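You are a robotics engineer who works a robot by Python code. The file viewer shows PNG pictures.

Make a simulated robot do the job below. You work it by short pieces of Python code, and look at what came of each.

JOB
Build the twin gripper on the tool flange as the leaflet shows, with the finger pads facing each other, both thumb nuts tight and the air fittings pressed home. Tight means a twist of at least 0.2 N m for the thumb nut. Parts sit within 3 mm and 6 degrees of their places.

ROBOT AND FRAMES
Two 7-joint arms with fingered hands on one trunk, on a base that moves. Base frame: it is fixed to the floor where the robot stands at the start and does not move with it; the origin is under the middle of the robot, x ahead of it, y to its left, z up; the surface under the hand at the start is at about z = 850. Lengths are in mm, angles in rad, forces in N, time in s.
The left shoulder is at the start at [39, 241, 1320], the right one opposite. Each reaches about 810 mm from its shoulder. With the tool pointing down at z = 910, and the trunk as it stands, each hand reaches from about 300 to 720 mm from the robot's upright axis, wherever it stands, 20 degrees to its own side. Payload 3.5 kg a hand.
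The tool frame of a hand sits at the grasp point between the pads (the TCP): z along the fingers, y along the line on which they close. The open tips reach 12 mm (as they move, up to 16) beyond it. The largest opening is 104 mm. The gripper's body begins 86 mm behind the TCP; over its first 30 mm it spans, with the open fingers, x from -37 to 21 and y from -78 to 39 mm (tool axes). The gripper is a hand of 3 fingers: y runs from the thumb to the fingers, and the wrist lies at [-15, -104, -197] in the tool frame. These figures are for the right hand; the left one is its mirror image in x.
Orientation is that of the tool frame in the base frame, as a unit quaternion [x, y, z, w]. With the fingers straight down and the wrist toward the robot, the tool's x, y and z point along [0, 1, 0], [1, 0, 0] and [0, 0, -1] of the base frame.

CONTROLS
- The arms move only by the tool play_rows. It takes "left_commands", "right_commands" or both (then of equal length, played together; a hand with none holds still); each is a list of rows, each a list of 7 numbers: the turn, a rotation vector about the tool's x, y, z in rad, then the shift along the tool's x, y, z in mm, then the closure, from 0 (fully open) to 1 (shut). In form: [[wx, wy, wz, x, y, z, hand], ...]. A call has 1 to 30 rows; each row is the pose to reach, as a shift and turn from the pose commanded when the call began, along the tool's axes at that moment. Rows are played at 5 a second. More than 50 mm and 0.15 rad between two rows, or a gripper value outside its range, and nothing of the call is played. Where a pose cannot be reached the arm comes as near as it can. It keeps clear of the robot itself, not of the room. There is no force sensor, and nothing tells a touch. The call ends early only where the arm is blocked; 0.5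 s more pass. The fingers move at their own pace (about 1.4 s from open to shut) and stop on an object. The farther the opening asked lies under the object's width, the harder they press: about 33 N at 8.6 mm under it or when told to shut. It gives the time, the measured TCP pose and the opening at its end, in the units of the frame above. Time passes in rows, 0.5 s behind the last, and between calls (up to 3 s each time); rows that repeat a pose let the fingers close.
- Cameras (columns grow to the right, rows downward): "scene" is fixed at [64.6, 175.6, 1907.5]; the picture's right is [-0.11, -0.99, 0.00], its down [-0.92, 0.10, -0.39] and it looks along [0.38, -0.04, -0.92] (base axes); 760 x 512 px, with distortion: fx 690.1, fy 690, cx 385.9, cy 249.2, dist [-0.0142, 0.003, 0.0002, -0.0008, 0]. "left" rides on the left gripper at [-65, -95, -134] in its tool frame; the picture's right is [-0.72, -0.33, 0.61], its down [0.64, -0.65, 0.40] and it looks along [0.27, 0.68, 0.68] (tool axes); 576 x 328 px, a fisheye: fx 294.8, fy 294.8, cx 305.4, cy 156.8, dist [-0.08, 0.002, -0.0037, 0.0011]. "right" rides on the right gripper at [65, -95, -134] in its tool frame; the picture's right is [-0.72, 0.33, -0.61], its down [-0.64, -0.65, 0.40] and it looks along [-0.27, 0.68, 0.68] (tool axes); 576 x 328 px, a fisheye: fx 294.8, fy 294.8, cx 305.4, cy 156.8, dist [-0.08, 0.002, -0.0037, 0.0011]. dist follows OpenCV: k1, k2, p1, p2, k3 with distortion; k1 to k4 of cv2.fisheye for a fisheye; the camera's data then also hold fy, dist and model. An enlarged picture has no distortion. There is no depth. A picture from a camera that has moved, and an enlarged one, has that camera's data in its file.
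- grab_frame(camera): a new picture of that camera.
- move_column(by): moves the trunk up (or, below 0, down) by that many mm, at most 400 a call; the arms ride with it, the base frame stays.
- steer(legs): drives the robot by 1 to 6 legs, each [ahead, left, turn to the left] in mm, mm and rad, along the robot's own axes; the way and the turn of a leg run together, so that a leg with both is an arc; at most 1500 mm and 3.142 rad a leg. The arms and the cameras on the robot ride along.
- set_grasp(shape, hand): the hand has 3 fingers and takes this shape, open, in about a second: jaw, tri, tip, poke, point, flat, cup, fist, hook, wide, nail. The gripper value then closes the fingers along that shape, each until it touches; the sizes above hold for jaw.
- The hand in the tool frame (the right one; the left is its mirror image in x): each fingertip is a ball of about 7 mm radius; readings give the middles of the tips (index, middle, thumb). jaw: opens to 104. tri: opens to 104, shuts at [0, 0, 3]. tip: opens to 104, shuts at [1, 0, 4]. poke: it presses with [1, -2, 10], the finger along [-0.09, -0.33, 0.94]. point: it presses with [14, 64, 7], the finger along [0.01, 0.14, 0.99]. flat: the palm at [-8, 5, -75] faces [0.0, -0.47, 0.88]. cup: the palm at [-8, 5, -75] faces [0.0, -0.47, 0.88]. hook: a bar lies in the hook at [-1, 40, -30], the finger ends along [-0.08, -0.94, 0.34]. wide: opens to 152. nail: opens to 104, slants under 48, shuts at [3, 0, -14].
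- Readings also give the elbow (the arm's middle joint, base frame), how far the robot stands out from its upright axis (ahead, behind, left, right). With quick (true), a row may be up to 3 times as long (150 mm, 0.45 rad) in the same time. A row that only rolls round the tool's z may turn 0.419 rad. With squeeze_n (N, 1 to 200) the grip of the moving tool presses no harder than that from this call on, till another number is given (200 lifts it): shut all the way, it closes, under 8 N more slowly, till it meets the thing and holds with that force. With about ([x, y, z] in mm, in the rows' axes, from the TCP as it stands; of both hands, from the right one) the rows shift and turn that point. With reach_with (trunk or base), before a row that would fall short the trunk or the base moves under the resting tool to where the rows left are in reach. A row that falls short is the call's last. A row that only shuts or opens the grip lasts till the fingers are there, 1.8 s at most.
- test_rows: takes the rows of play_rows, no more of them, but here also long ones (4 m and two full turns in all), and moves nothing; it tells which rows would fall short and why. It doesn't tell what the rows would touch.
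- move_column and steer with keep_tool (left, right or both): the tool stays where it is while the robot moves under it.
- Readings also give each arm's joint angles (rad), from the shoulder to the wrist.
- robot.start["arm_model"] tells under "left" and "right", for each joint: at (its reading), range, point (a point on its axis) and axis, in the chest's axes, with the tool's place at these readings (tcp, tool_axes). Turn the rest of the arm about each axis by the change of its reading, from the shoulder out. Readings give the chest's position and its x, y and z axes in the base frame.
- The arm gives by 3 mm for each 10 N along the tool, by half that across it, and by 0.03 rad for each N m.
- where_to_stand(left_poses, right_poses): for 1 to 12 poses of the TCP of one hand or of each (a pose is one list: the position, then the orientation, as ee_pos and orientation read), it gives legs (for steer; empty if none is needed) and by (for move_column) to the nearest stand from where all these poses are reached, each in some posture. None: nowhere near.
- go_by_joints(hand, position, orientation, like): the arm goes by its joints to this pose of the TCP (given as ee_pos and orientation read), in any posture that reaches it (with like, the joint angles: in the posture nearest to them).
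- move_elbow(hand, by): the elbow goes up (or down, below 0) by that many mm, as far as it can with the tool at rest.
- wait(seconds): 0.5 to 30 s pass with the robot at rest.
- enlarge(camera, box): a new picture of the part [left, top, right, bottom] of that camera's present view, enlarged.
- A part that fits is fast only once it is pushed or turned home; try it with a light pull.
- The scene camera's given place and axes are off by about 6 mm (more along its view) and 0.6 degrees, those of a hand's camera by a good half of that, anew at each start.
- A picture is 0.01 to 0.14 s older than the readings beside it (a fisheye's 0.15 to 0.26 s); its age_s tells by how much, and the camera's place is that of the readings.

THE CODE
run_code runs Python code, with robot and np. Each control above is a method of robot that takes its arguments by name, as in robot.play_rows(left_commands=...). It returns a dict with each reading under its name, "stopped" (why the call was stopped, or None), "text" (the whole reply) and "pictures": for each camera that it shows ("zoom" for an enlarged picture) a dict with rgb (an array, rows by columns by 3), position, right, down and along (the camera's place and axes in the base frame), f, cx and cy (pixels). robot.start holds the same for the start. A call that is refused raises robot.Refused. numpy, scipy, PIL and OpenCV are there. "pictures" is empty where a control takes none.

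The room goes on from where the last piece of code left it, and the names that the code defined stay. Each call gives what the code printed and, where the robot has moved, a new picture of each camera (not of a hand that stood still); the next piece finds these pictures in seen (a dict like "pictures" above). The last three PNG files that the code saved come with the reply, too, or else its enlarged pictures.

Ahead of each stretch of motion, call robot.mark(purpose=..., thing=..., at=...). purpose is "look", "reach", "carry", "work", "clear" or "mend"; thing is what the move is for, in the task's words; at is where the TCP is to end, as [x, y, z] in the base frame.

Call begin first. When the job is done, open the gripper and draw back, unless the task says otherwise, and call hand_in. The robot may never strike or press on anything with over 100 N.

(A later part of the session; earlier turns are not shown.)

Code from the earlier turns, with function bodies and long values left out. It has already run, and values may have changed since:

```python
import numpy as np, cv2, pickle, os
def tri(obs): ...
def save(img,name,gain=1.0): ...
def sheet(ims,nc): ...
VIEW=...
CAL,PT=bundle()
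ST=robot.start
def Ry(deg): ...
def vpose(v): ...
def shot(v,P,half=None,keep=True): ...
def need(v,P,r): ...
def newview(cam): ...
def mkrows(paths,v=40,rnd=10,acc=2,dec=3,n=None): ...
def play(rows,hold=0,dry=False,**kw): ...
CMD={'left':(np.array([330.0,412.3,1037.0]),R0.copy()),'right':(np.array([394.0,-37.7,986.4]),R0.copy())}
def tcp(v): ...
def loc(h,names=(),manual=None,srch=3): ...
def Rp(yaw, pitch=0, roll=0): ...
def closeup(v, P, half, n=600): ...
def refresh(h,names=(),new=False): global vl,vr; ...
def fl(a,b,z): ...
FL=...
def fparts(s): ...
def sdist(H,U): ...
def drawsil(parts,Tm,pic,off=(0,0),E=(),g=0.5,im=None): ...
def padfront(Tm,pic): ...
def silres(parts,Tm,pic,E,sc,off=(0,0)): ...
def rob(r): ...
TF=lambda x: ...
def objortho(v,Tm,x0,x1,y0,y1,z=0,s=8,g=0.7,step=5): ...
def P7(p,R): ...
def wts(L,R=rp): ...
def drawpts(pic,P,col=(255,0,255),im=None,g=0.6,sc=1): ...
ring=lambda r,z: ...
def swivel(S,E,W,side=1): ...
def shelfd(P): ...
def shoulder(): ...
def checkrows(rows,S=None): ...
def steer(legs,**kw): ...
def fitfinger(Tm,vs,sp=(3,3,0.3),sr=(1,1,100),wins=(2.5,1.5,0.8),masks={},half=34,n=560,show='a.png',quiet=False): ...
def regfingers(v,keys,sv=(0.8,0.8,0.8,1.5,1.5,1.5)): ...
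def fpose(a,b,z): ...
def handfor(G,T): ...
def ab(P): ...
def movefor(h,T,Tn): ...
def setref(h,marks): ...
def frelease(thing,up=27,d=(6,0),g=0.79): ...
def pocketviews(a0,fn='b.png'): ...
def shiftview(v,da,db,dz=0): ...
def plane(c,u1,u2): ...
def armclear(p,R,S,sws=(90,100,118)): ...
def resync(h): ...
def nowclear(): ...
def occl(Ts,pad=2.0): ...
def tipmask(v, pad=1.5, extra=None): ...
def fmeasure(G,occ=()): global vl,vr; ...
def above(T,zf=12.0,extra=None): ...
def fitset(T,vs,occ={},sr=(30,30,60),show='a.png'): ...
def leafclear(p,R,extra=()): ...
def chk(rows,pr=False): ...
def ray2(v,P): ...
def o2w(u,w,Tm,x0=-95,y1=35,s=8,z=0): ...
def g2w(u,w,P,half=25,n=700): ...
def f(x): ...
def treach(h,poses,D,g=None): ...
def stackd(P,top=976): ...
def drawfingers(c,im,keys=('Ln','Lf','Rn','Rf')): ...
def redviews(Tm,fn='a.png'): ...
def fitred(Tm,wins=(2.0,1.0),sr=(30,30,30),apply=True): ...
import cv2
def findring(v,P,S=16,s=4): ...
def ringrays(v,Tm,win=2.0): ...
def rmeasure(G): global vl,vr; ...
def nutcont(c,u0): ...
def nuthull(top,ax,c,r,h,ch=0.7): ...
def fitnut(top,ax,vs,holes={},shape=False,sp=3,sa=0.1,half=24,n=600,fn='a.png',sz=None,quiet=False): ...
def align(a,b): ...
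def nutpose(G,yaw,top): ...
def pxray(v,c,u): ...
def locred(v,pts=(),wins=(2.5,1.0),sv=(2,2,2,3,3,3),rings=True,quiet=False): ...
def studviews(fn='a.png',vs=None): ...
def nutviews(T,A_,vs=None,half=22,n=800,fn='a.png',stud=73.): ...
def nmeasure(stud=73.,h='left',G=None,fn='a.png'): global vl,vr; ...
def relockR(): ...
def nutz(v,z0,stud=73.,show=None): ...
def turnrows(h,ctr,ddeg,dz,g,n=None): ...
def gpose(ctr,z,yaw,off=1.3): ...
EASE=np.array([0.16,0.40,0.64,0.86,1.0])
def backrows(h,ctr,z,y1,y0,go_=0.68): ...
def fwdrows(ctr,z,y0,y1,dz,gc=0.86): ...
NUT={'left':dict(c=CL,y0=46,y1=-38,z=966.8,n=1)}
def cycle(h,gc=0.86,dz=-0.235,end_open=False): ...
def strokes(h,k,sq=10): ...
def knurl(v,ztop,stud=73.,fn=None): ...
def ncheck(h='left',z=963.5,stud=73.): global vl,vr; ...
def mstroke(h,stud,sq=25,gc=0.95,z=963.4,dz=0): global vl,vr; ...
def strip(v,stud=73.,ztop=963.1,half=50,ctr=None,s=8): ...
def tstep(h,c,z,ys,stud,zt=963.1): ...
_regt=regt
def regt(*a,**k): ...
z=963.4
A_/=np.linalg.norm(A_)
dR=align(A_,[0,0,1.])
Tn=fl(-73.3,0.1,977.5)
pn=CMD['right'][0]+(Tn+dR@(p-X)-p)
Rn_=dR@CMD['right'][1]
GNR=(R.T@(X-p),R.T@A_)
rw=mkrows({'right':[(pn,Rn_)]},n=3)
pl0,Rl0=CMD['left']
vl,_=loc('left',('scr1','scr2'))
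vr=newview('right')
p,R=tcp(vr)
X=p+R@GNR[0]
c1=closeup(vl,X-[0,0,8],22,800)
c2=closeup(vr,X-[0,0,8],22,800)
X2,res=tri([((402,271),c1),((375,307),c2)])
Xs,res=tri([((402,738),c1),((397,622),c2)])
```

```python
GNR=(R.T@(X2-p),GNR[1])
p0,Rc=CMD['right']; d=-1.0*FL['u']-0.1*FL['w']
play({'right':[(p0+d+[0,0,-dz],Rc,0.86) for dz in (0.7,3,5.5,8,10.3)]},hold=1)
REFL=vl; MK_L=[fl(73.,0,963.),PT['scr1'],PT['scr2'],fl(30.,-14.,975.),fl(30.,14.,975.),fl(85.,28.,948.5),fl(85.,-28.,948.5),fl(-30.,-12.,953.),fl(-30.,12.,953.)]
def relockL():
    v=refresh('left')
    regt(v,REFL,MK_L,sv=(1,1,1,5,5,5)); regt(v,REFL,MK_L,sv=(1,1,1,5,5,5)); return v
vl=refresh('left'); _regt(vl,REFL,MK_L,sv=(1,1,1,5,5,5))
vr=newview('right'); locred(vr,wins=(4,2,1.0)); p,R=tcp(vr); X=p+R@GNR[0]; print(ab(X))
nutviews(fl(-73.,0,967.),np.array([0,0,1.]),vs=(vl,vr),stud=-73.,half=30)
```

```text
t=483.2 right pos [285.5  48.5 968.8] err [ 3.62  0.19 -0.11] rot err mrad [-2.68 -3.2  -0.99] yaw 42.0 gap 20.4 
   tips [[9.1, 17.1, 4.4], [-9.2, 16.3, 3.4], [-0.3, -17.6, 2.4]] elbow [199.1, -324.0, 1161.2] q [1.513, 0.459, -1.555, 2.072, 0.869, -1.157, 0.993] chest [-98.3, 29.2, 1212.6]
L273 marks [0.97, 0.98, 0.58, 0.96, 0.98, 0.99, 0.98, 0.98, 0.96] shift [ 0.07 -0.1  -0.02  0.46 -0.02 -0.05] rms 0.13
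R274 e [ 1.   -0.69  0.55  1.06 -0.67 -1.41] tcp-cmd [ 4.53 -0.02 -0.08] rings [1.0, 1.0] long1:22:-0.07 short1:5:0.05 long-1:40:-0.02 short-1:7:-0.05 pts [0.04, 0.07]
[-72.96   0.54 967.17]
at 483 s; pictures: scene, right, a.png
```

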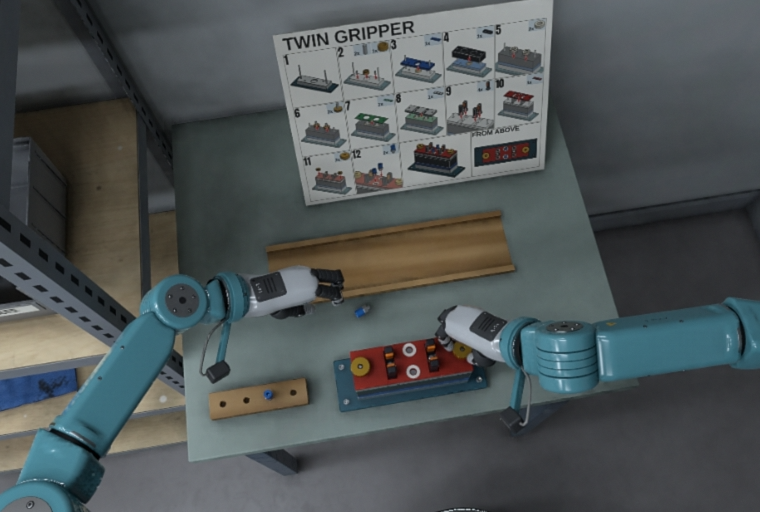

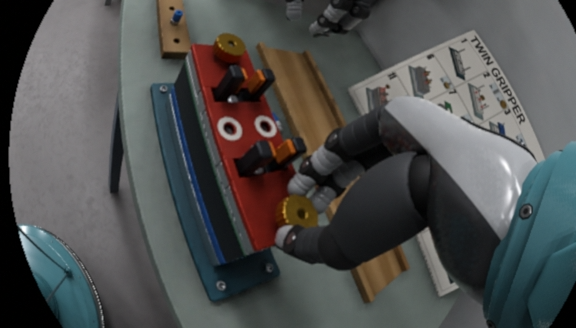

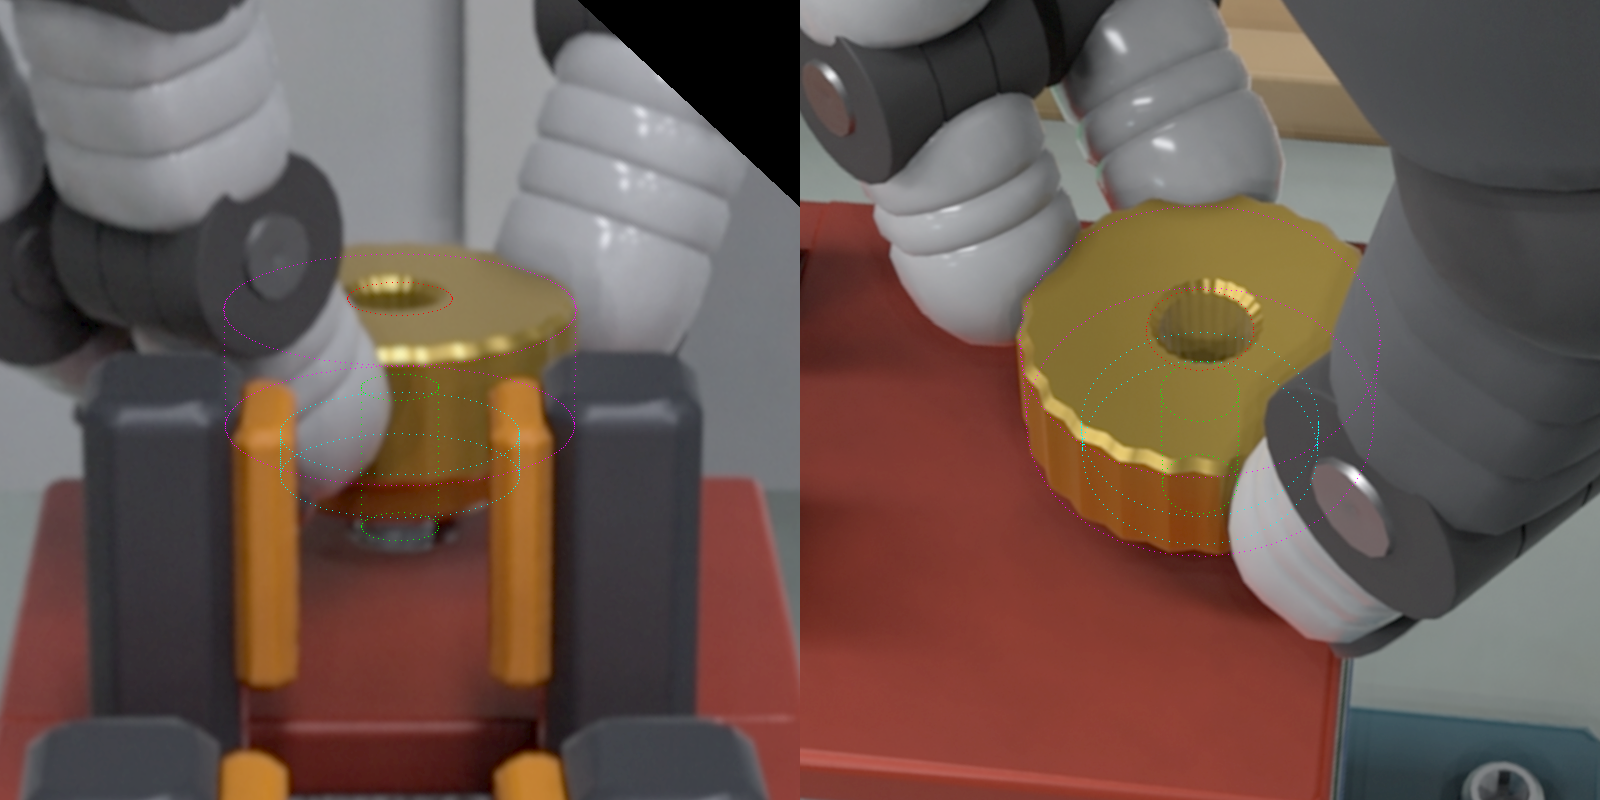

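```python
p0,Rc=CMD['right']; ctrR=p0+Rc@GNR[0]; print(ctrR-fl(-73.,0,ctrR[2]))
robot.mark(purpose='work',thing='second thumb nut',at=[286.4,48.9,963.0])
play({'right':turnrows('right',ctrR+[0.2,-0.2,0],-80,-0.9,0.86)},hold=1)
vl=relockL(); X=nutz(vl,967,-73.); print(X)
vr=newview('right'); locred(vr,wins=(4,2,1.0)); nutviews(fl(-73.,X[1],X[2]),np.array([0,0,1.]),vs=(vl,vr),stud=-73.,half=45)
```

```text
[-3.99  0.09  0.  ]
t=485.7 right pos [287.3  49.8 968.2] err [5.35 0.42 0.19] rot err mrad [-1.35 -1.94 -5.36] yaw -38.0 gap 19.9 
   tips [[9.0, 16.2, 3.5], [-9.0, 17.1, 4.6], [-0.8, -17.7, 2.9]] elbow [219.4, -173.1, 1184.8] q [1.607, -0.026, -1.667, 1.766, 1.0, -1.997, 2.393] chest [-98.2, 28.2, 1215.6]
[-72.96  -3.77 961.05]
R276 e [-1.   -0.72  5.44 -8.73 -0.25  0.73] tcp-cmd [ 3.07 -0.86  5.48] rings [0.38, 0.34] long1:30:0.13 short1:3:-0.60 long-1:39:0.15 short-1:5:0.00 pts []
at 486 s; pictures: scene, right, a.png
```

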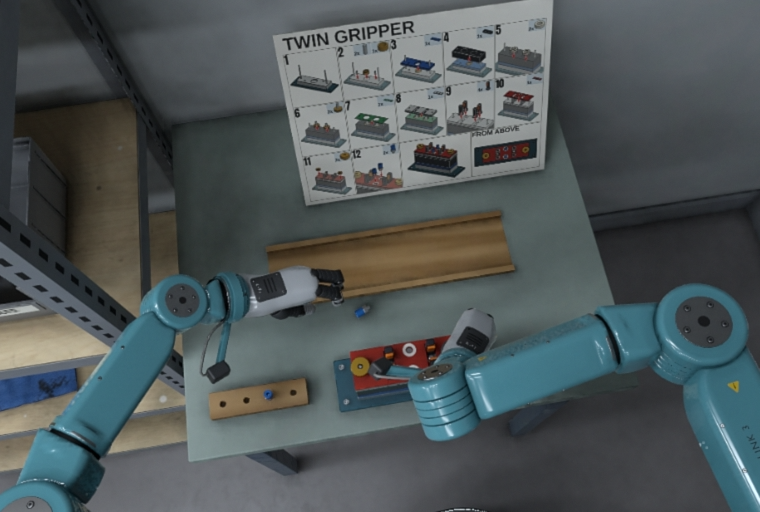

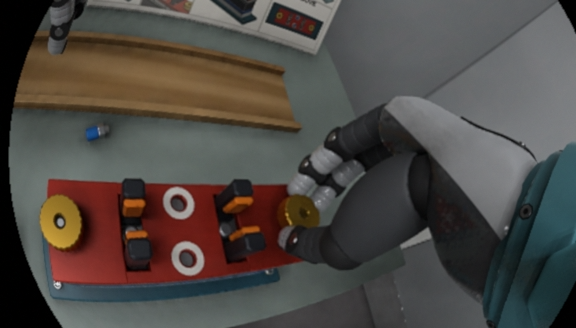

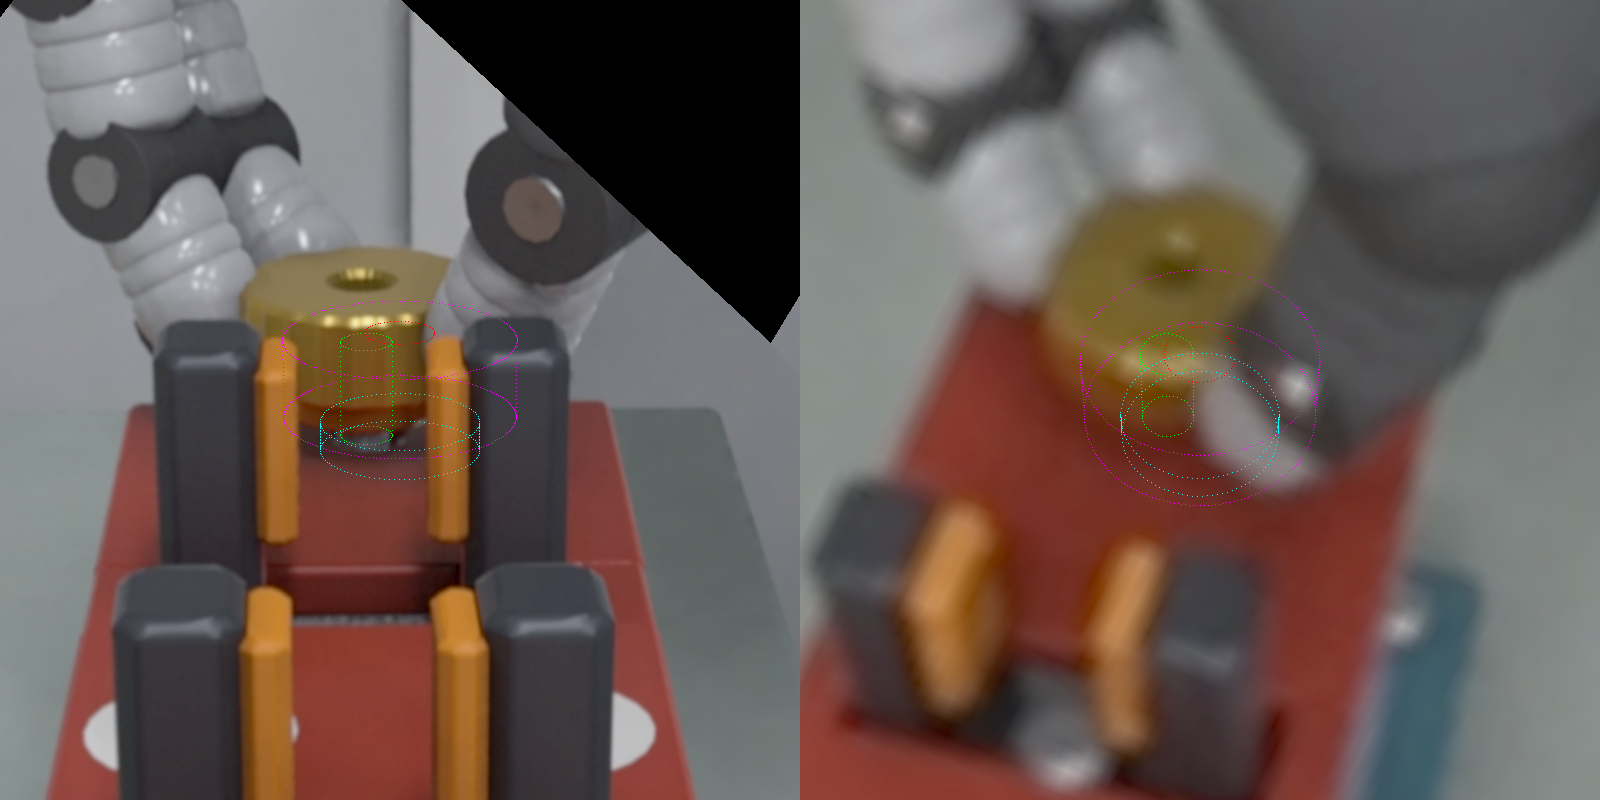

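```python
c1=closeup(vl,fl(-73.,X[1],X[2])-[0,0,8],45,800); pos,Rc_=vpose(vl); d=Rc_@pxray(vl,c1,(362,279)); S0_=fl(-73.,0,0.); k=((S0_-pos)[:2]@d[:2])/(d[:2]@d[:2]); Xh=pos+k*d; print(ab(Xh))
NT=closeup(vl,Xh,10,400)['rgb'][160:245,95:305].astype(np.float32)
def nutz2(v,z0):
    c=closeup(v,fl(-73.,0,z0),10,400); m=cv2.matchTemplate(c['rgb'].astype(np.float32),NT,cv2.TM_CCOEFF_NORMED); m=m[110:210,65:125]
    i,j=np.unravel_index(m.argmax(),m.shape); u=(j+65+105,i+110+40); pos,R=vpose(v); d=R@pxray(v,c,u); k=((S0_-pos)[:2]@d[:2])/(d[:2]@d[:2]); print('match %.2f'%m.max(),end=' '); return ab(pos+k*d)
_nutz=nutz
def nutz(v,z0,stud=73.): return _nutz(v,z0,stud) if stud>0 else nutz2(v,z0)
vl=relockL(); X=nutz(vl,967,-73.); print(X)
vr=newview('right'); locred(vr,wins=(4,2,1.0)); nutviews(fl(-73.,X[1],X[2]),np.array([0,0,1.]),vs=(vl,vr),stud=-73.,half=45)
```

```text
[-73.     0.44 967.4 ]
match 1.00 [-73.     0.45 967.42]
R278 e [-0.98 -0.8   5.35 -8.22 -0.28  0.89] tcp-cmd [ 3.11 -0.86  5.33] rings [0.39, 0.39] long1:30:0.13 short1:4:-0.62 long-1:39:0.10 short-1:5:0.00 pts []
at 486 s; pictures: a.png
```

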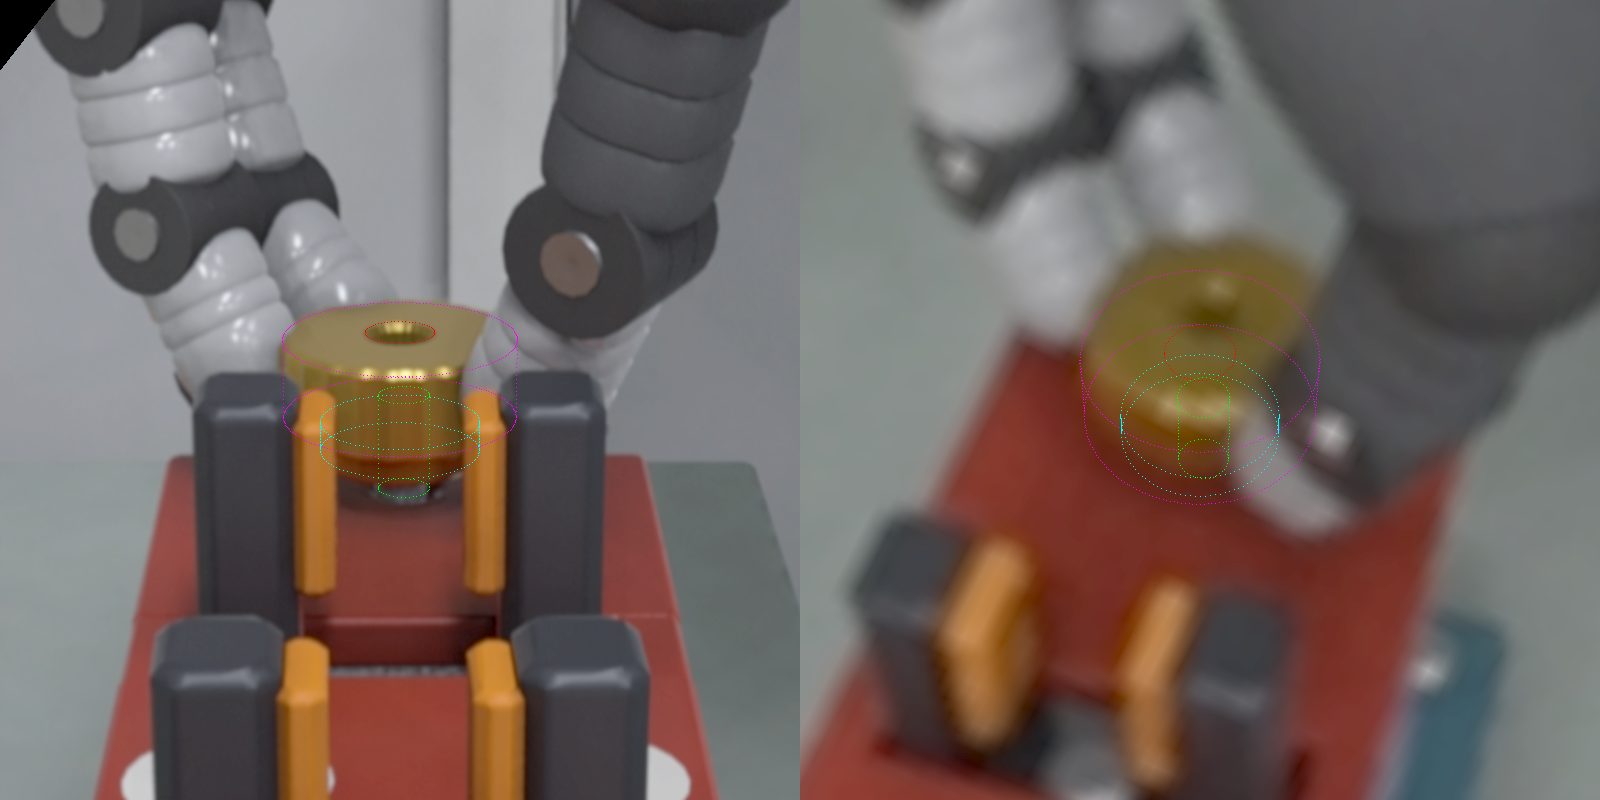

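```python
_shot=shot
def shot(v,*a,**k):
    z_=_shot(v,*a,**k); VIEW[v]['tiles'][:]=[t for t in VIEW[v]['tiles'] if t['f']>600]; return z_
vr=newview('right'); VIEW[vr]['tiles'][:]=[t for t in VIEW[vr]['tiles'] if t['f']>600]
locred(vr,wins=(4,2,1.0)); print([round(t['f']) for t in VIEW[vr]['tiles']]); nutviews(fl(-73.,X[1],X[2]),np.array([0,0,1.]),vs=(vl,vr),stud=-73.,half=45)
```

```text
R279 e [-0.1  -0.74  0.75 -0.99 -0.22  2.9 ] tcp-cmd [ 4.21  0.26 -0.11] rings [1.0, 1.0] long1:32:-0.15 long-1:37:-0.15 short-1:5:0.00 pts [0.06, 0.04]
[608, 942, 1252, 1490, 1653, 1481, 715, 1026, 1244]
at 486 s; pictures: a.png
```

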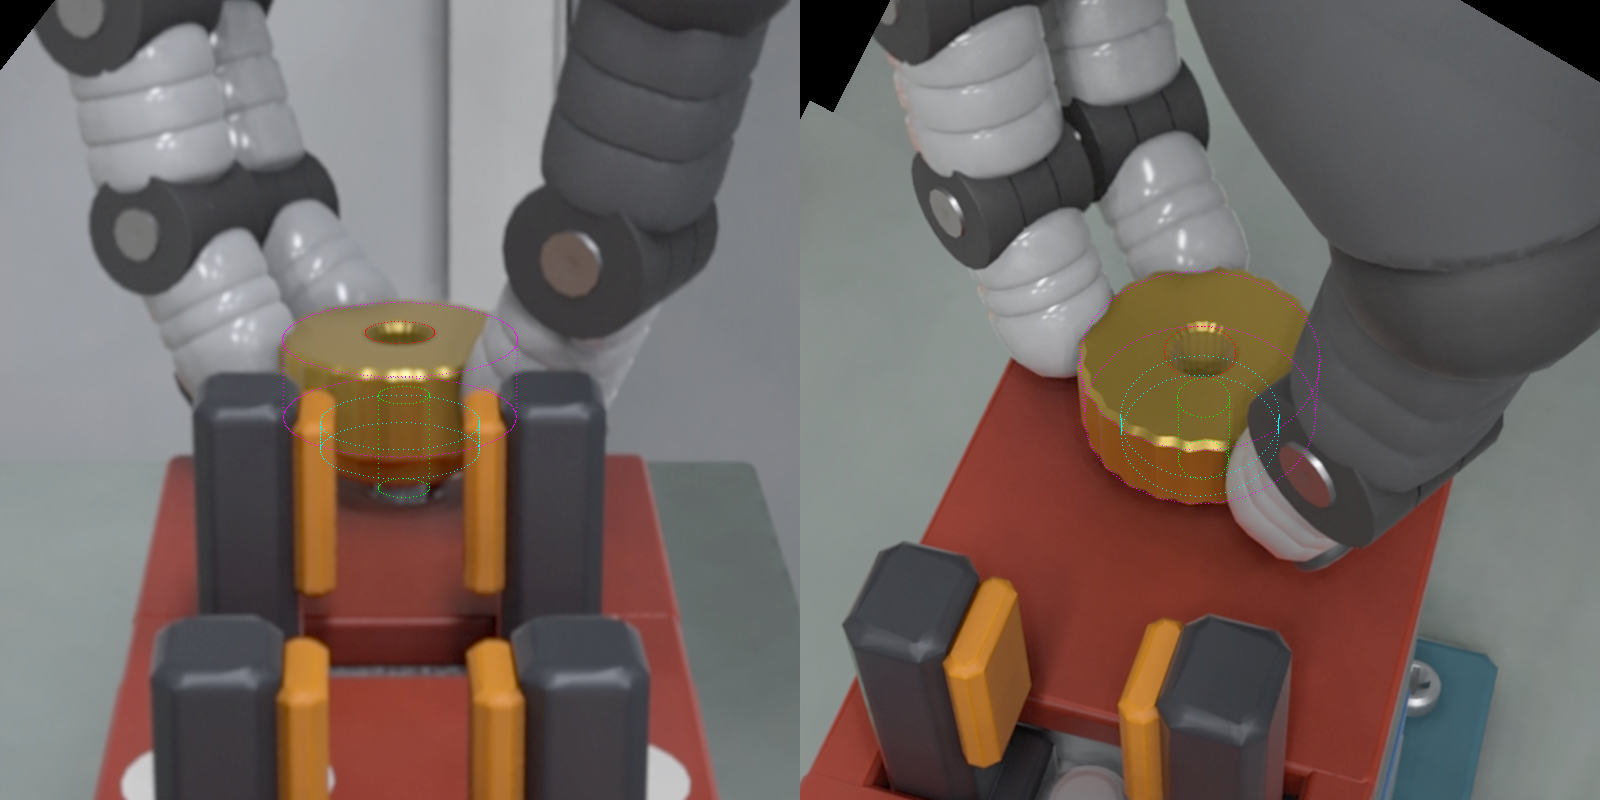

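```python
GOFF=0.8
def gpose(ctr,z,yaw,off=None):
    R=Ry(yaw); return np.r_[ctr[:2],z]-R@[0,GOFF if off is None else off,0],R
CR=fl(-73.1,0.2,0.)-[4.2,0.2,0]
NUT['right']=dict(c=CR,y0=44,y1=-40,z=966.9,n=1,open=True)
p0,Rc=CMD['right']
rows=[(p0,Rc,0.68),gpose(CR,967.2,-35)+(0.68,)]+[gpose(CR,966.9,-35+79*t)+(0.68,) for t in EASE]
rows+=cycle('right',dz=-0.5)
NUT['right']['z']+=0.27
r=play({'right':rows},squeeze_n=10)
strokes('right',3)
vl=relockL(); X=nutz(vl,966.3,-73.); print(X,NUT['right'])
vr=newview('right'); locred(vr,wins=(4,2,1.0)); nutviews(fl(-73.,X[1],X[2]),np.array([0,0,1.]),vs=(vl,vr),stud=-73.,half=45)
```

```text
t=490.6 right pos [285.3  49.7 965.2] err [ 3.56  0.57 -1.2 ] rot err mrad [-1.93 -5.31 -6.17] yaw -40.0 gap 20.9 
   tips [[9.1, 16.8, 3.3], [-9.0, 17.1, 4.6], [1.0, -18.3, 2.6]] elbow [220.2, -170.8, 1209.9] q [1.693, -0.049, -1.735, 1.721, 1.138, -1.918, 2.436] chest [-97.6, 29.8, 1215.6]
t=499.4 right pos [285.6  49.3 964.7] err [ 3.86  0.17 -1.5 ] rot err mrad [-4.47  0.12 -3.52] yaw -40.0 gap 21.0 
   tips [[8.4, 15.7, 4.2], [-8.4, 17.7, 4.4], [0.3, -17.6, 1.6]] elbow [221.8, -167.3, 1211.2] q [1.709, -0.051, -1.744, 1.719, 1.155, -1.904, 2.433] chest [-97.2, 30.7, 1214.6]
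t=506.2 right pos [284.   48.6 965.3] err [ 2.22  0.54 -0.66] rot err mrad [ 1.34 -7.09  3.57] yaw 44.0 gap 33.2 
   tips [[8.5, 22.9, 4.2], [-8.4, 23.9, 3.7], [0.6, -24.0, 3.2]] elbow [208.8, -302.7, 1248.3] q [1.84, 0.393, -1.908, 2.054, 0.935, -0.908, 1.171] chest [-98.9, 30.9, 1216.3]
match 0.97 [-73.     0.55 966.41] {'c': array([282.35,  48.62,   0.  ]), 'y0': 44, 'y1': -40, 'z': 965.9649999999999, 'n': 5, 'open': True}
R281 e [ 1.11 -0.01 -1.    1.49 -0.9  -3.19] tcp-cmd [ 4.28 -0.03 -0.93] rings [1.0, 1.0] long1:22:-0.10 short1:4:0.20 long-1:40:-0.02 short-1:6:-0.05 pts [0.05, 0.03]
at 506 s; pictures: scene, right, a.png
```

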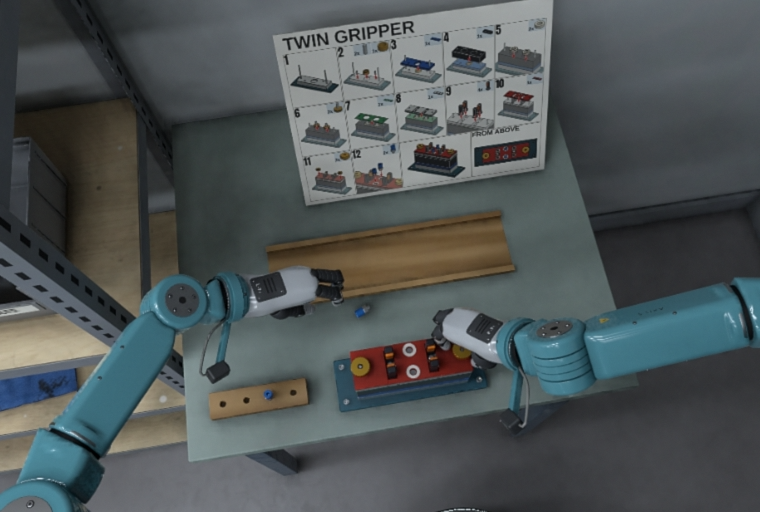

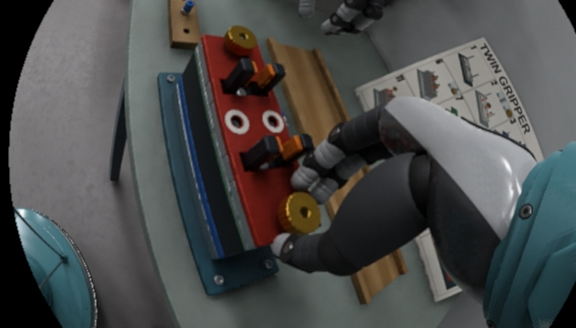

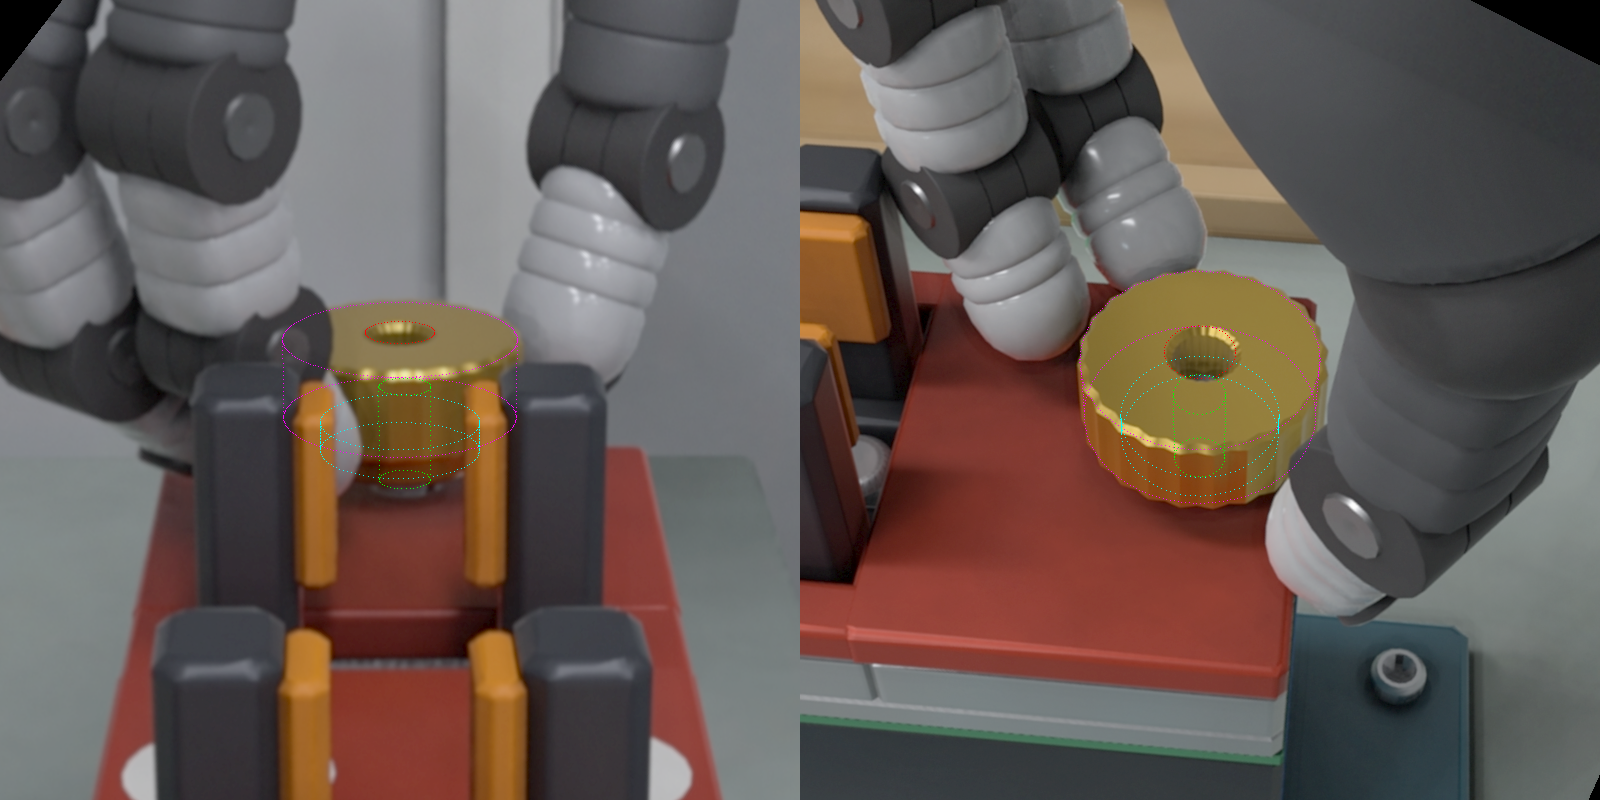

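```python
strokes('right',10)
vl=relockL(); X=nutz(vl,964.1,-73.); print(X,NUT['right'])
vr=newview('right'); locred(vr,wins=(4,2,1.0)); knurl(vr,X[2],-73.); nutviews(fl(-73.,X[1],X[2]),np.array([0,0,1.]),vs=(vl,vr),stud=-73.,half=35)
```

```text
t=512.6 right pos [286.4  49.4 964.5] err [ 4.66  0.27 -0.99] rot err mrad [-3.5   2.78 -3.52] yaw -40.0 gap 19.7 
   tips [[8.7, 16.4, 3.9], [-9.2, 16.4, 4.1], [0.0, -17.8, 2.1]] elbow [220.9, -170.4, 1207.8] q [1.705, -0.051, -1.754, 1.716, 1.154, -1.895, 2.433] chest [-97.1, 30.2, 1216.3]
t=521.3 right pos [285.5  50.7 964. ] err [ 3.76  1.57 -1.02] rot err mrad [-6.28 -0.72 -7.99] yaw -40.0 gap 19.0 
   tips [[9.1, 16.7, 4.7], [-9.2, 17.4, 4.1], [0.1, -16.8, 2.6]] elbow [221.7, -165.4, 1209.1] q [1.696, -0.054, -1.744, 1.714, 1.147, -1.909, 2.435] chest [-96.6, 30.0, 1214.5]
t=530.3 right pos [285.7  50.2 964. ] err [ 3.96  1.07 -0.55] rot err mrad [-0.97 -2.66 -1.71] yaw -40.0 gap 20.4 
   tips [[9.1, 16.7, 4.7], [-9.2, 17.4, 4.1], [0.1, -16.8, 2.6]] elbow [218.9, -165.8, 1211.7] q [1.712, -0.051, -1.758, 1.723, 1.155, -1.892, 2.44] chest [-96.7, 29.8, 1214.1]
t=538.9 right pos [286.4  49.9 963.3] err [ 4.66  0.77 -0.78] rot err mrad [-0.24 -8.94 -3.52] yaw -40.0 gap 18.1 
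   tips [[10.3, 14.9, 5.0], [-9.2, 17.4, 4.1], [-1.3, -17.7, 2.9]] elbow [219.2, -168.9, 1205.0] q [1.689, -0.047, -1.735, 1.723, 1.129, -1.916, 2.435] chest [-96.7, 29.9, 1214.6]
t=549.7 right pos [286.3  49.6 963.2] err [ 4.52  1.54 -0.41] rot err mrad [ 1.06 -2.62  1.73] yaw 44.0 gap 32.5 
   tips [[9.0, 24.6, 4.5], [-9.1, 23.2, 4.2], [1.0, -24.3, 2.3]] elbow [210.0, -302.3, 1243.6] q [1.833, 0.394, -1.895, 2.049, 0.946, -0.915, 1.159] chest [-97.4, 28.6, 1212.3]
match 0.97 [-73.     0.45 964.21] {'c': array([282.35,  48.62,   0.  ]), 'y0': 44, 'y1': -40, 'z': 963.6149999999998, 'n': 15, 'open': True}
R283 e [ -2.11   2.41  -0.27   2.53  -1.9  -22.04] tcp-cmd [ 4.37  0.33 -1.39] rings [1.0, 1.0] long1:24:-0.15 short1:7:0.30 long-1:40:0.00 short-1:6:0.15 pts [0.04, 0.05]
knurl amp 0.14 phase 14.0 hand yaw 42.74 rel 1.3 used 383
at 550 s; pictures: scene, a.png
```

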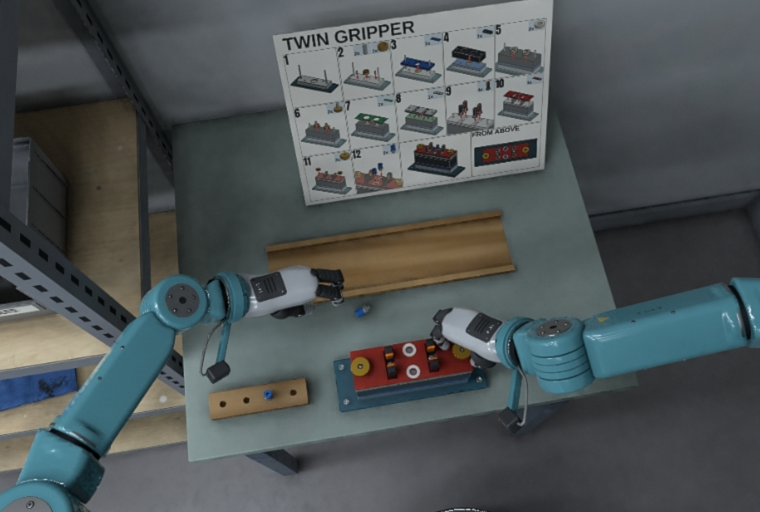

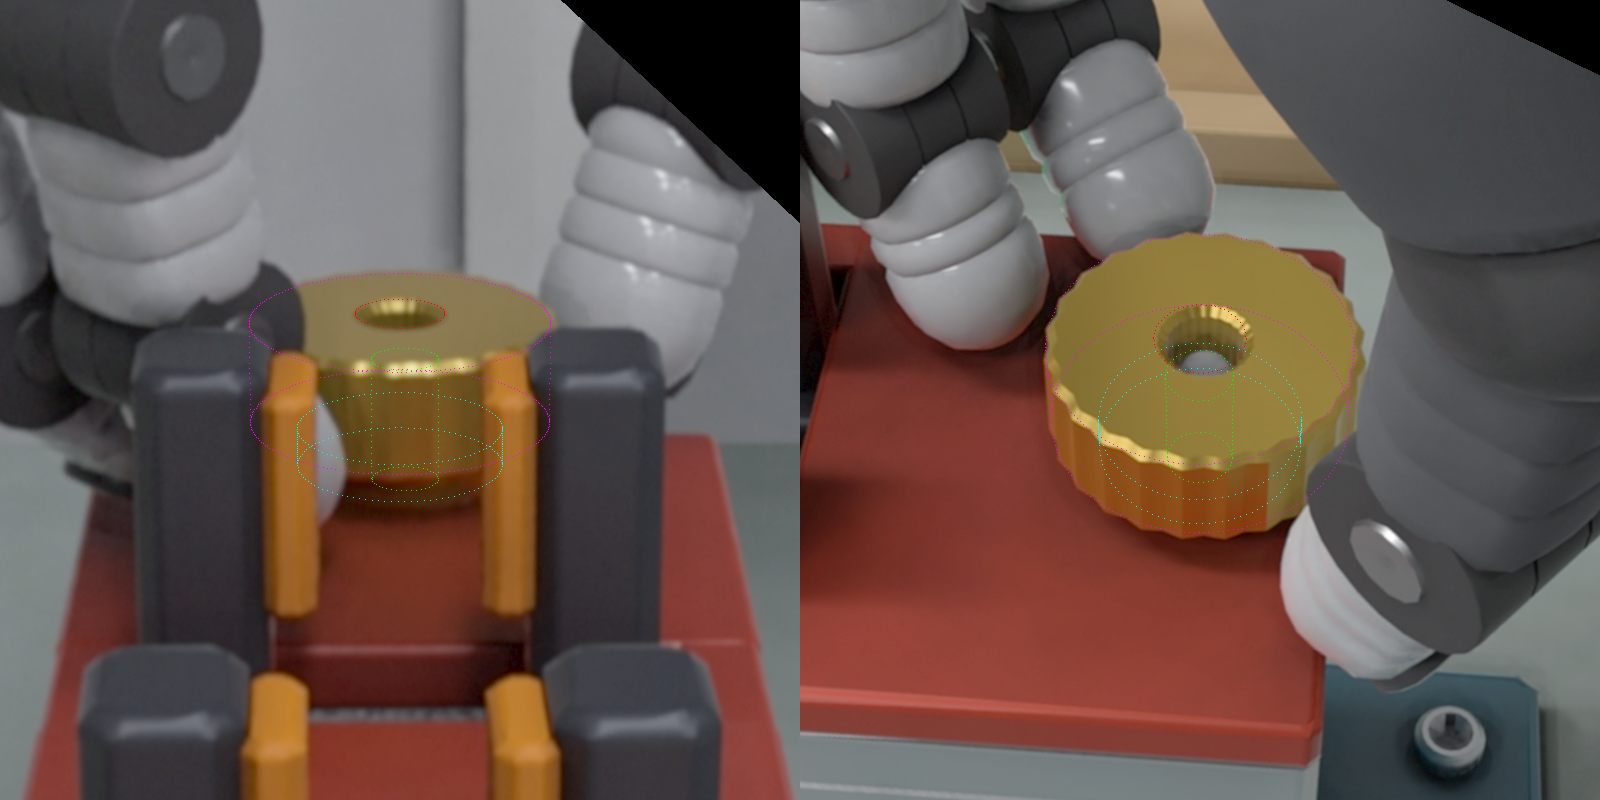

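```python
NUT['right']['z']=963.3
rows=cycle('right',gc=0.95,dz=-0.15)+cycle('right',gc=0.95,dz=-0.1); r=play({'right':rows},squeeze_n=25)
tipx=np.array(ST['right_fingertips'])[:,0]
if abs(tipx[2])<3: rows=cycle('right',gc=1.0,dz=0); r=play({'right':rows},hold=1,squeeze_n=40)
X=ncheck('right',963.5,-73.)
```

```text
t=556.3 right pos [284.5  50.  962. ] err [ 2.76  0.87 -1.05] rot err mrad [-0.12 -4.47 -7.99] yaw -40.0 gap 20.0 
   tips [[8.7, 17.2, 4.0], [-8.5, 15.9, 4.0], [0.0, -16.2, 1.7]] elbow [221.7, -168.5, 1196.6] q [1.663, -0.045, -1.716, 1.719, 1.108, -1.937, 2.424] chest [-97.5, 29.3, 1214.1]
t=560.8 right pos [284.6  50.  962.5] err [ 2.86  0.87 -0.55] rot err mrad [-2.66  0.97 -1.71] yaw -40.0 gap 15.5 
   tips [[9.0, 16.0, 2.8], [-6.1, 17.2, 4.2], [-3.4, -16.1, 3.3]] elbow [222.0, -169.6, 1207.1] q [1.676, -0.049, -1.738, 1.714, 1.122, -1.913, 2.426] chest [-98.0, 29.1, 1217.6]
R284 e [ -2.45   1.12  -0.24 -14.28   0.85  14.32] tcp-cmd [3.58 0.66 0.49] rings [0.99, 0.99] long1:33:0.00 short1:4:-0.47 long-1:37:0.10 short-1:3:0.00 pts [0.19, 0.07]
match 0.91 nut top [-73.     0.3  963.71]
knurl amp 0.19 phase 7.7 hand yaw -39.31 rel 2.0 used 329
at 561 s; pictures: scene, right, a.png
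```

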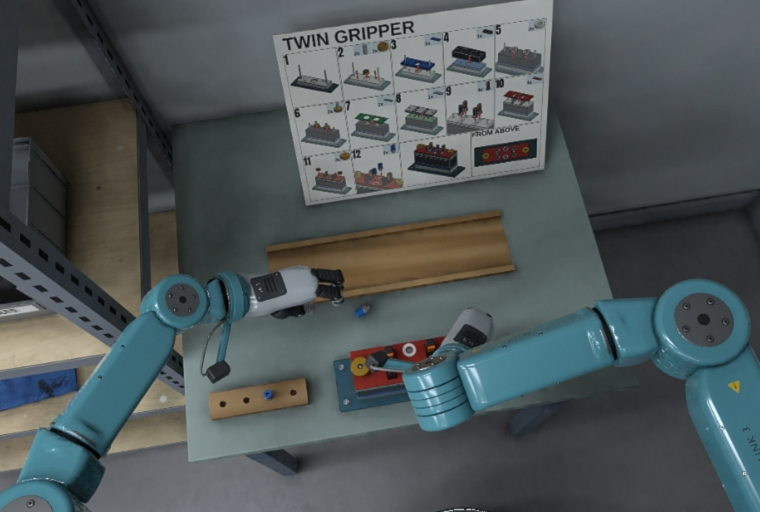

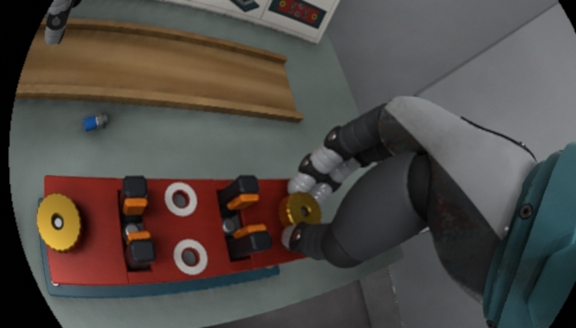

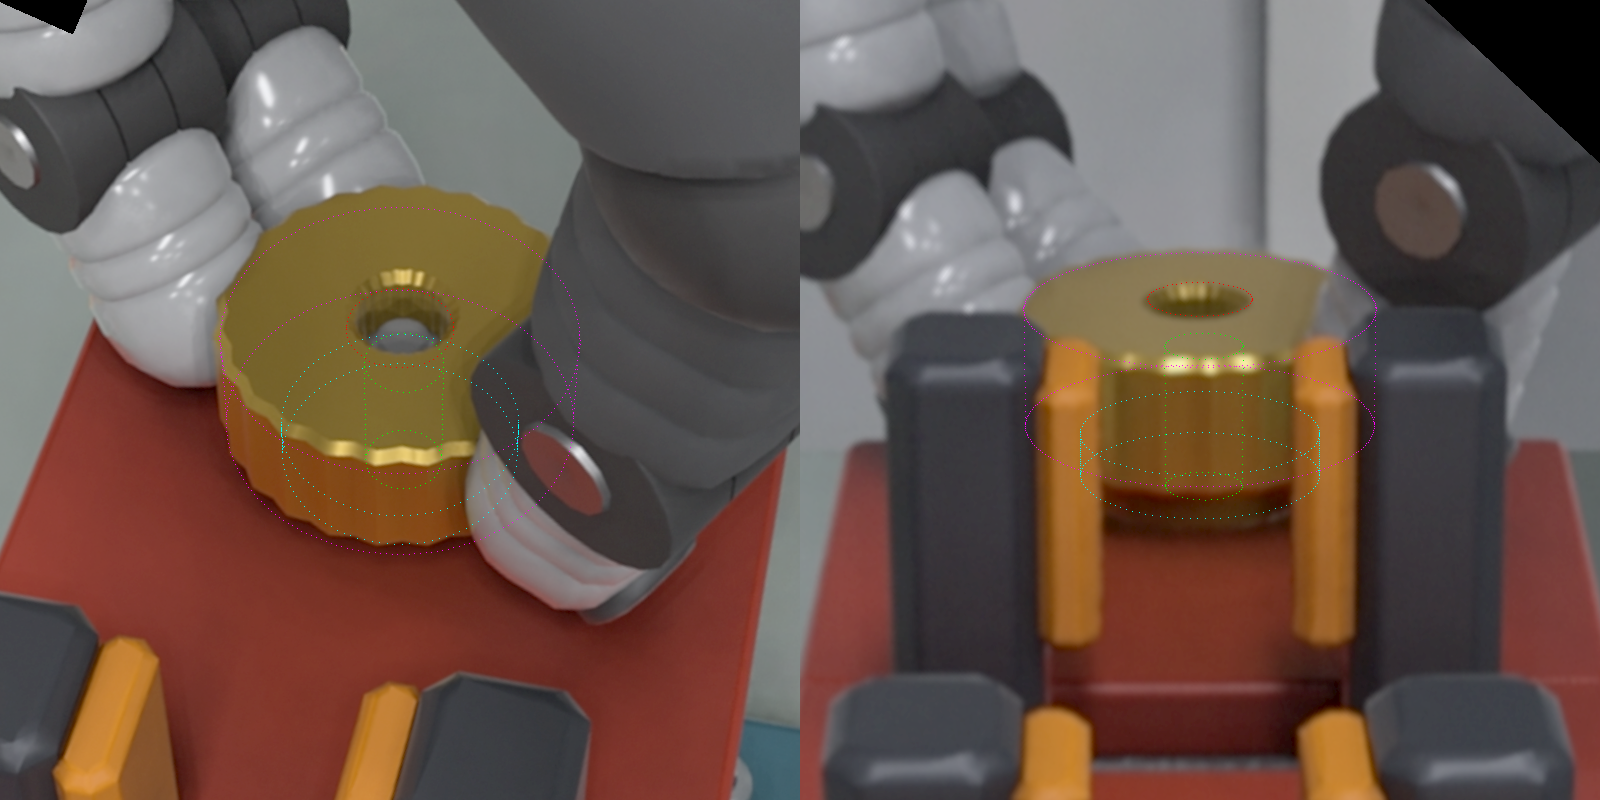

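```python
def gpose2(ctr,z,yaw,pit=2.5):
    R=Rp(yaw,pit); return np.r_[ctr[:2],z]-R@[0,GOFF,1.5]+[0,0,-1.5],R
def tstep2(ys):
    global vl,vr
    play({'right':[gpose2(CR,z,y)+(1.0,) for y in ys]},hold=0)
    vr=newview('right'); locred(vr,wins=(4,2,1.0),quiet=True); knurl(vr,963.4,-73.); vl=relockL(); need(vl,fl(-73.,0,958.),16)
    return [strip(vl,-73.,963.6),strip(vr,-73.,963.4)]
z=962.7; p0,Rc=CMD['right']
rows=[(p0,Rc,0.68)]+[gpose(CR,z+0.3,-40+82*t)+(0.68,) for t in EASE]+[gpose2(CR,z,44)+(0.68,),gpose2(CR,z,44)+(1.0,)]
play({'right':rows},squeeze_n=40)
vr=newview('right'); locred(vr,wins=(4,2,1.0)); knurl(vr,963.4,-73.); vl=relockL(); need(vl,fl(-73.,0,958.),16); ims=[strip(vl,-73.,963.6),strip(vr,-73.,963.4)]
ims+=tstep2((37,29,21,14))
ims+=tstep2((6.5,-1,-8.5))
save(sheet(ims,2),'a.png')
```

```text
t=564.7 right pos [285.1  48.7 961.7] err [ 3.37  0.68 -0.96] rot err mrad [-5.02 -1.1   1.64] yaw 44.0 gap 18.9 
   tips [[8.4, 16.0, 3.8], [-10.3, 15.5, 3.7], [0.9, -16.9, 1.5]] elbow [207.0, -308.4, 1240.2] q [1.827, 0.408, -1.909, 2.08, 0.866, -0.909, 1.211] chest [-97.7, 28.8, 1212.6]
R286 e [-0.38 -0.84 -0.26  0.88 -0.13 -0.67] tcp-cmd [ 4.17 -0.19 -0.78] rings [1.0, 1.0] long1:24:-0.05 short1:4:0.00 long-1:40:0.00 short-1:7:0.05 pts [0.03, 0.04]
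knurl amp 0.13 phase 7.7 hand yaw 44.15 rel 8.5 used 335
t=566.0 right pos [285.6  50.8 961.8] err [ 4.09  2.39 -0.86] rot err mrad [ 1.75 -0.3   2.3 ] yaw 14.0 gap 15.5 
   tips [[9.9, 14.0, 3.4], [-9.4, 16.2, 3.9], [-3.8, -15.9, 2.1]] elbow [222.0, -258.4, 1227.5] q [1.78, 0.251, -1.852, 2.087, 0.81, -1.372, 1.754] chest [-97.6, 29.0, 1212.8]
knurl amp 0.20 phase 9.7 hand yaw 14.25 rel 10.5 used 345
t=567.1 right pos [286.   50.7 961.7] err [ 4.5   1.95 -0.96] rot err mrad [-2.78 -4.38  1.06] yaw -8.5 gap 15.4 
   tips [[8.4, 15.3, 3.4], [-9.4, 16.2, 3.9], [-1.8, -15.9, 1.7]] elbow [222.7, -216.3, 1216.1] q [1.726, 0.11, -1.792, 1.981, 0.897, -1.677, 2.053] chest [-97.6, 29.1, 1212.8]
knurl amp 0.19 phase 14.4 hand yaw -8.14 rel 7.5 used 327
at 567 s; pictures: scene, right, a.png
```

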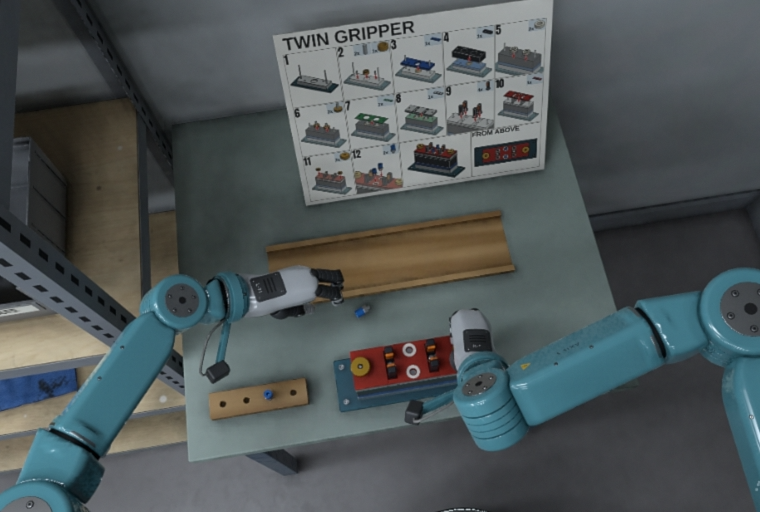

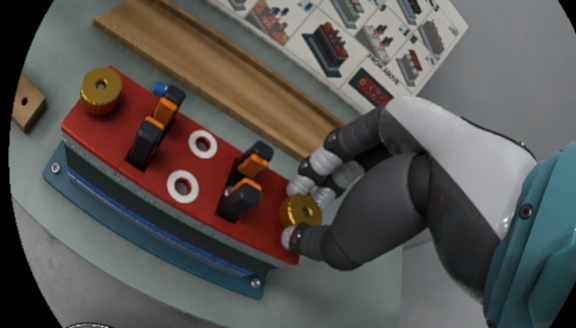

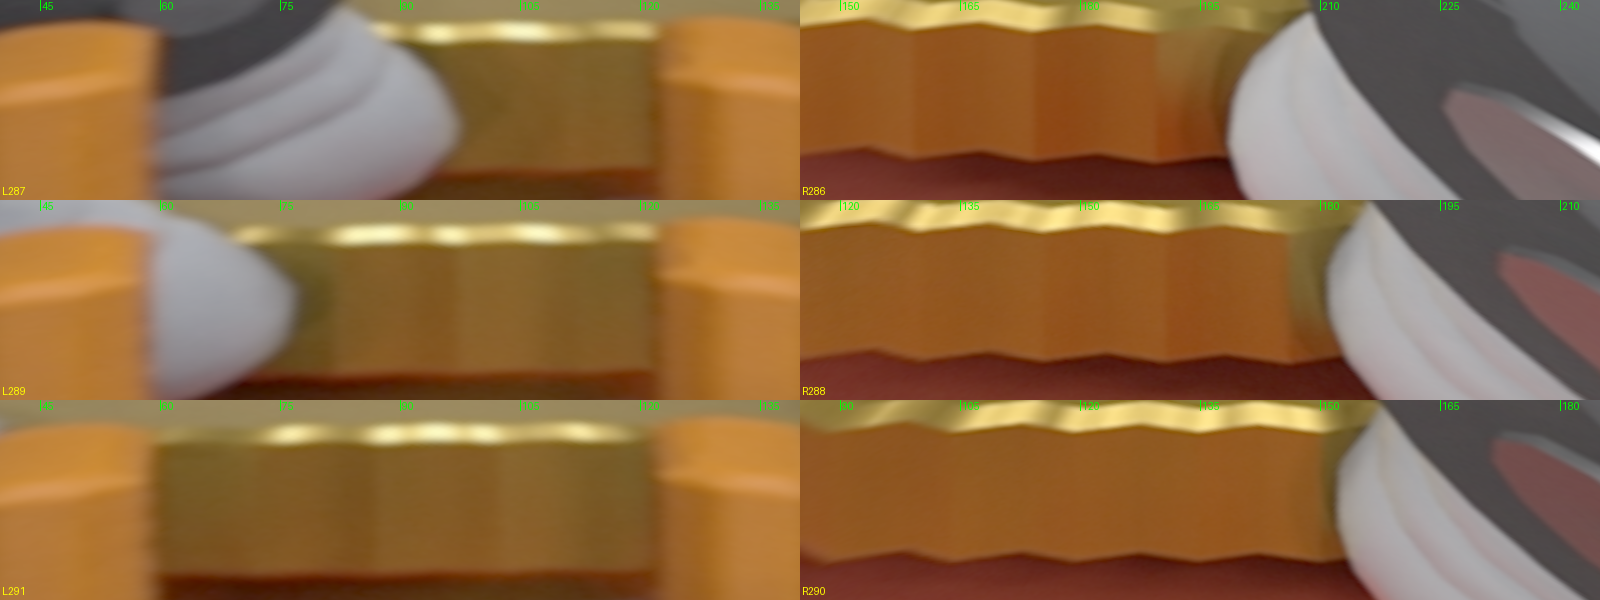

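```python
ims=ims[-2:]
ims+=tstep2((-16,-23.5,-31))
ims+=tstep2((-35,-38.5))
save(sheet(ims,2),'a.png'); print(nutz(vl,963.5,-73.))
```

```text
t=568.2 right pos [286.3  49.5 962. ] err [ 4.69  0.44 -0.66] rot err mrad [-6.75 -4.38  1.28] yaw -31.0 gap 15.7 
   tips [[6.9, 16.1, 3.7], [-9.2, 15.5, 3.3], [1.7, -17.2, 3.7]] elbow [225.5, -178.4, 1215.2] q [1.73, -0.03, -1.789, 1.806, 1.075, -1.855, 2.353] chest [-97.3, 29.1, 1212.2]
knurl amp 0.17 phase 1.6 hand yaw -30.54 rel 2.2 used 316
t=569.0 right pos [286.7  50.  961.9] err [ 5.02  0.84 -0.76] rot err mrad [-2.96 -0.24  6.03] yaw -38.5 gap 15.6 
   tips [[6.9, 16.1, 3.7], [-9.2, 15.5, 3.3], [-0.2, -17.0, 2.9]] elbow [219.9, -163.9, 1200.9] q [1.653, -0.056, -1.733, 1.73, 1.061, -1.951, 2.403] chest [-98.7, 29.3, 1217.8]
knurl amp 0.16 phase 9.9 hand yaw -36.46 rel 1.4 used 310
match 0.97 [-73.     0.3  963.66]
at 569 s; pictures: scene, right, a.png
```

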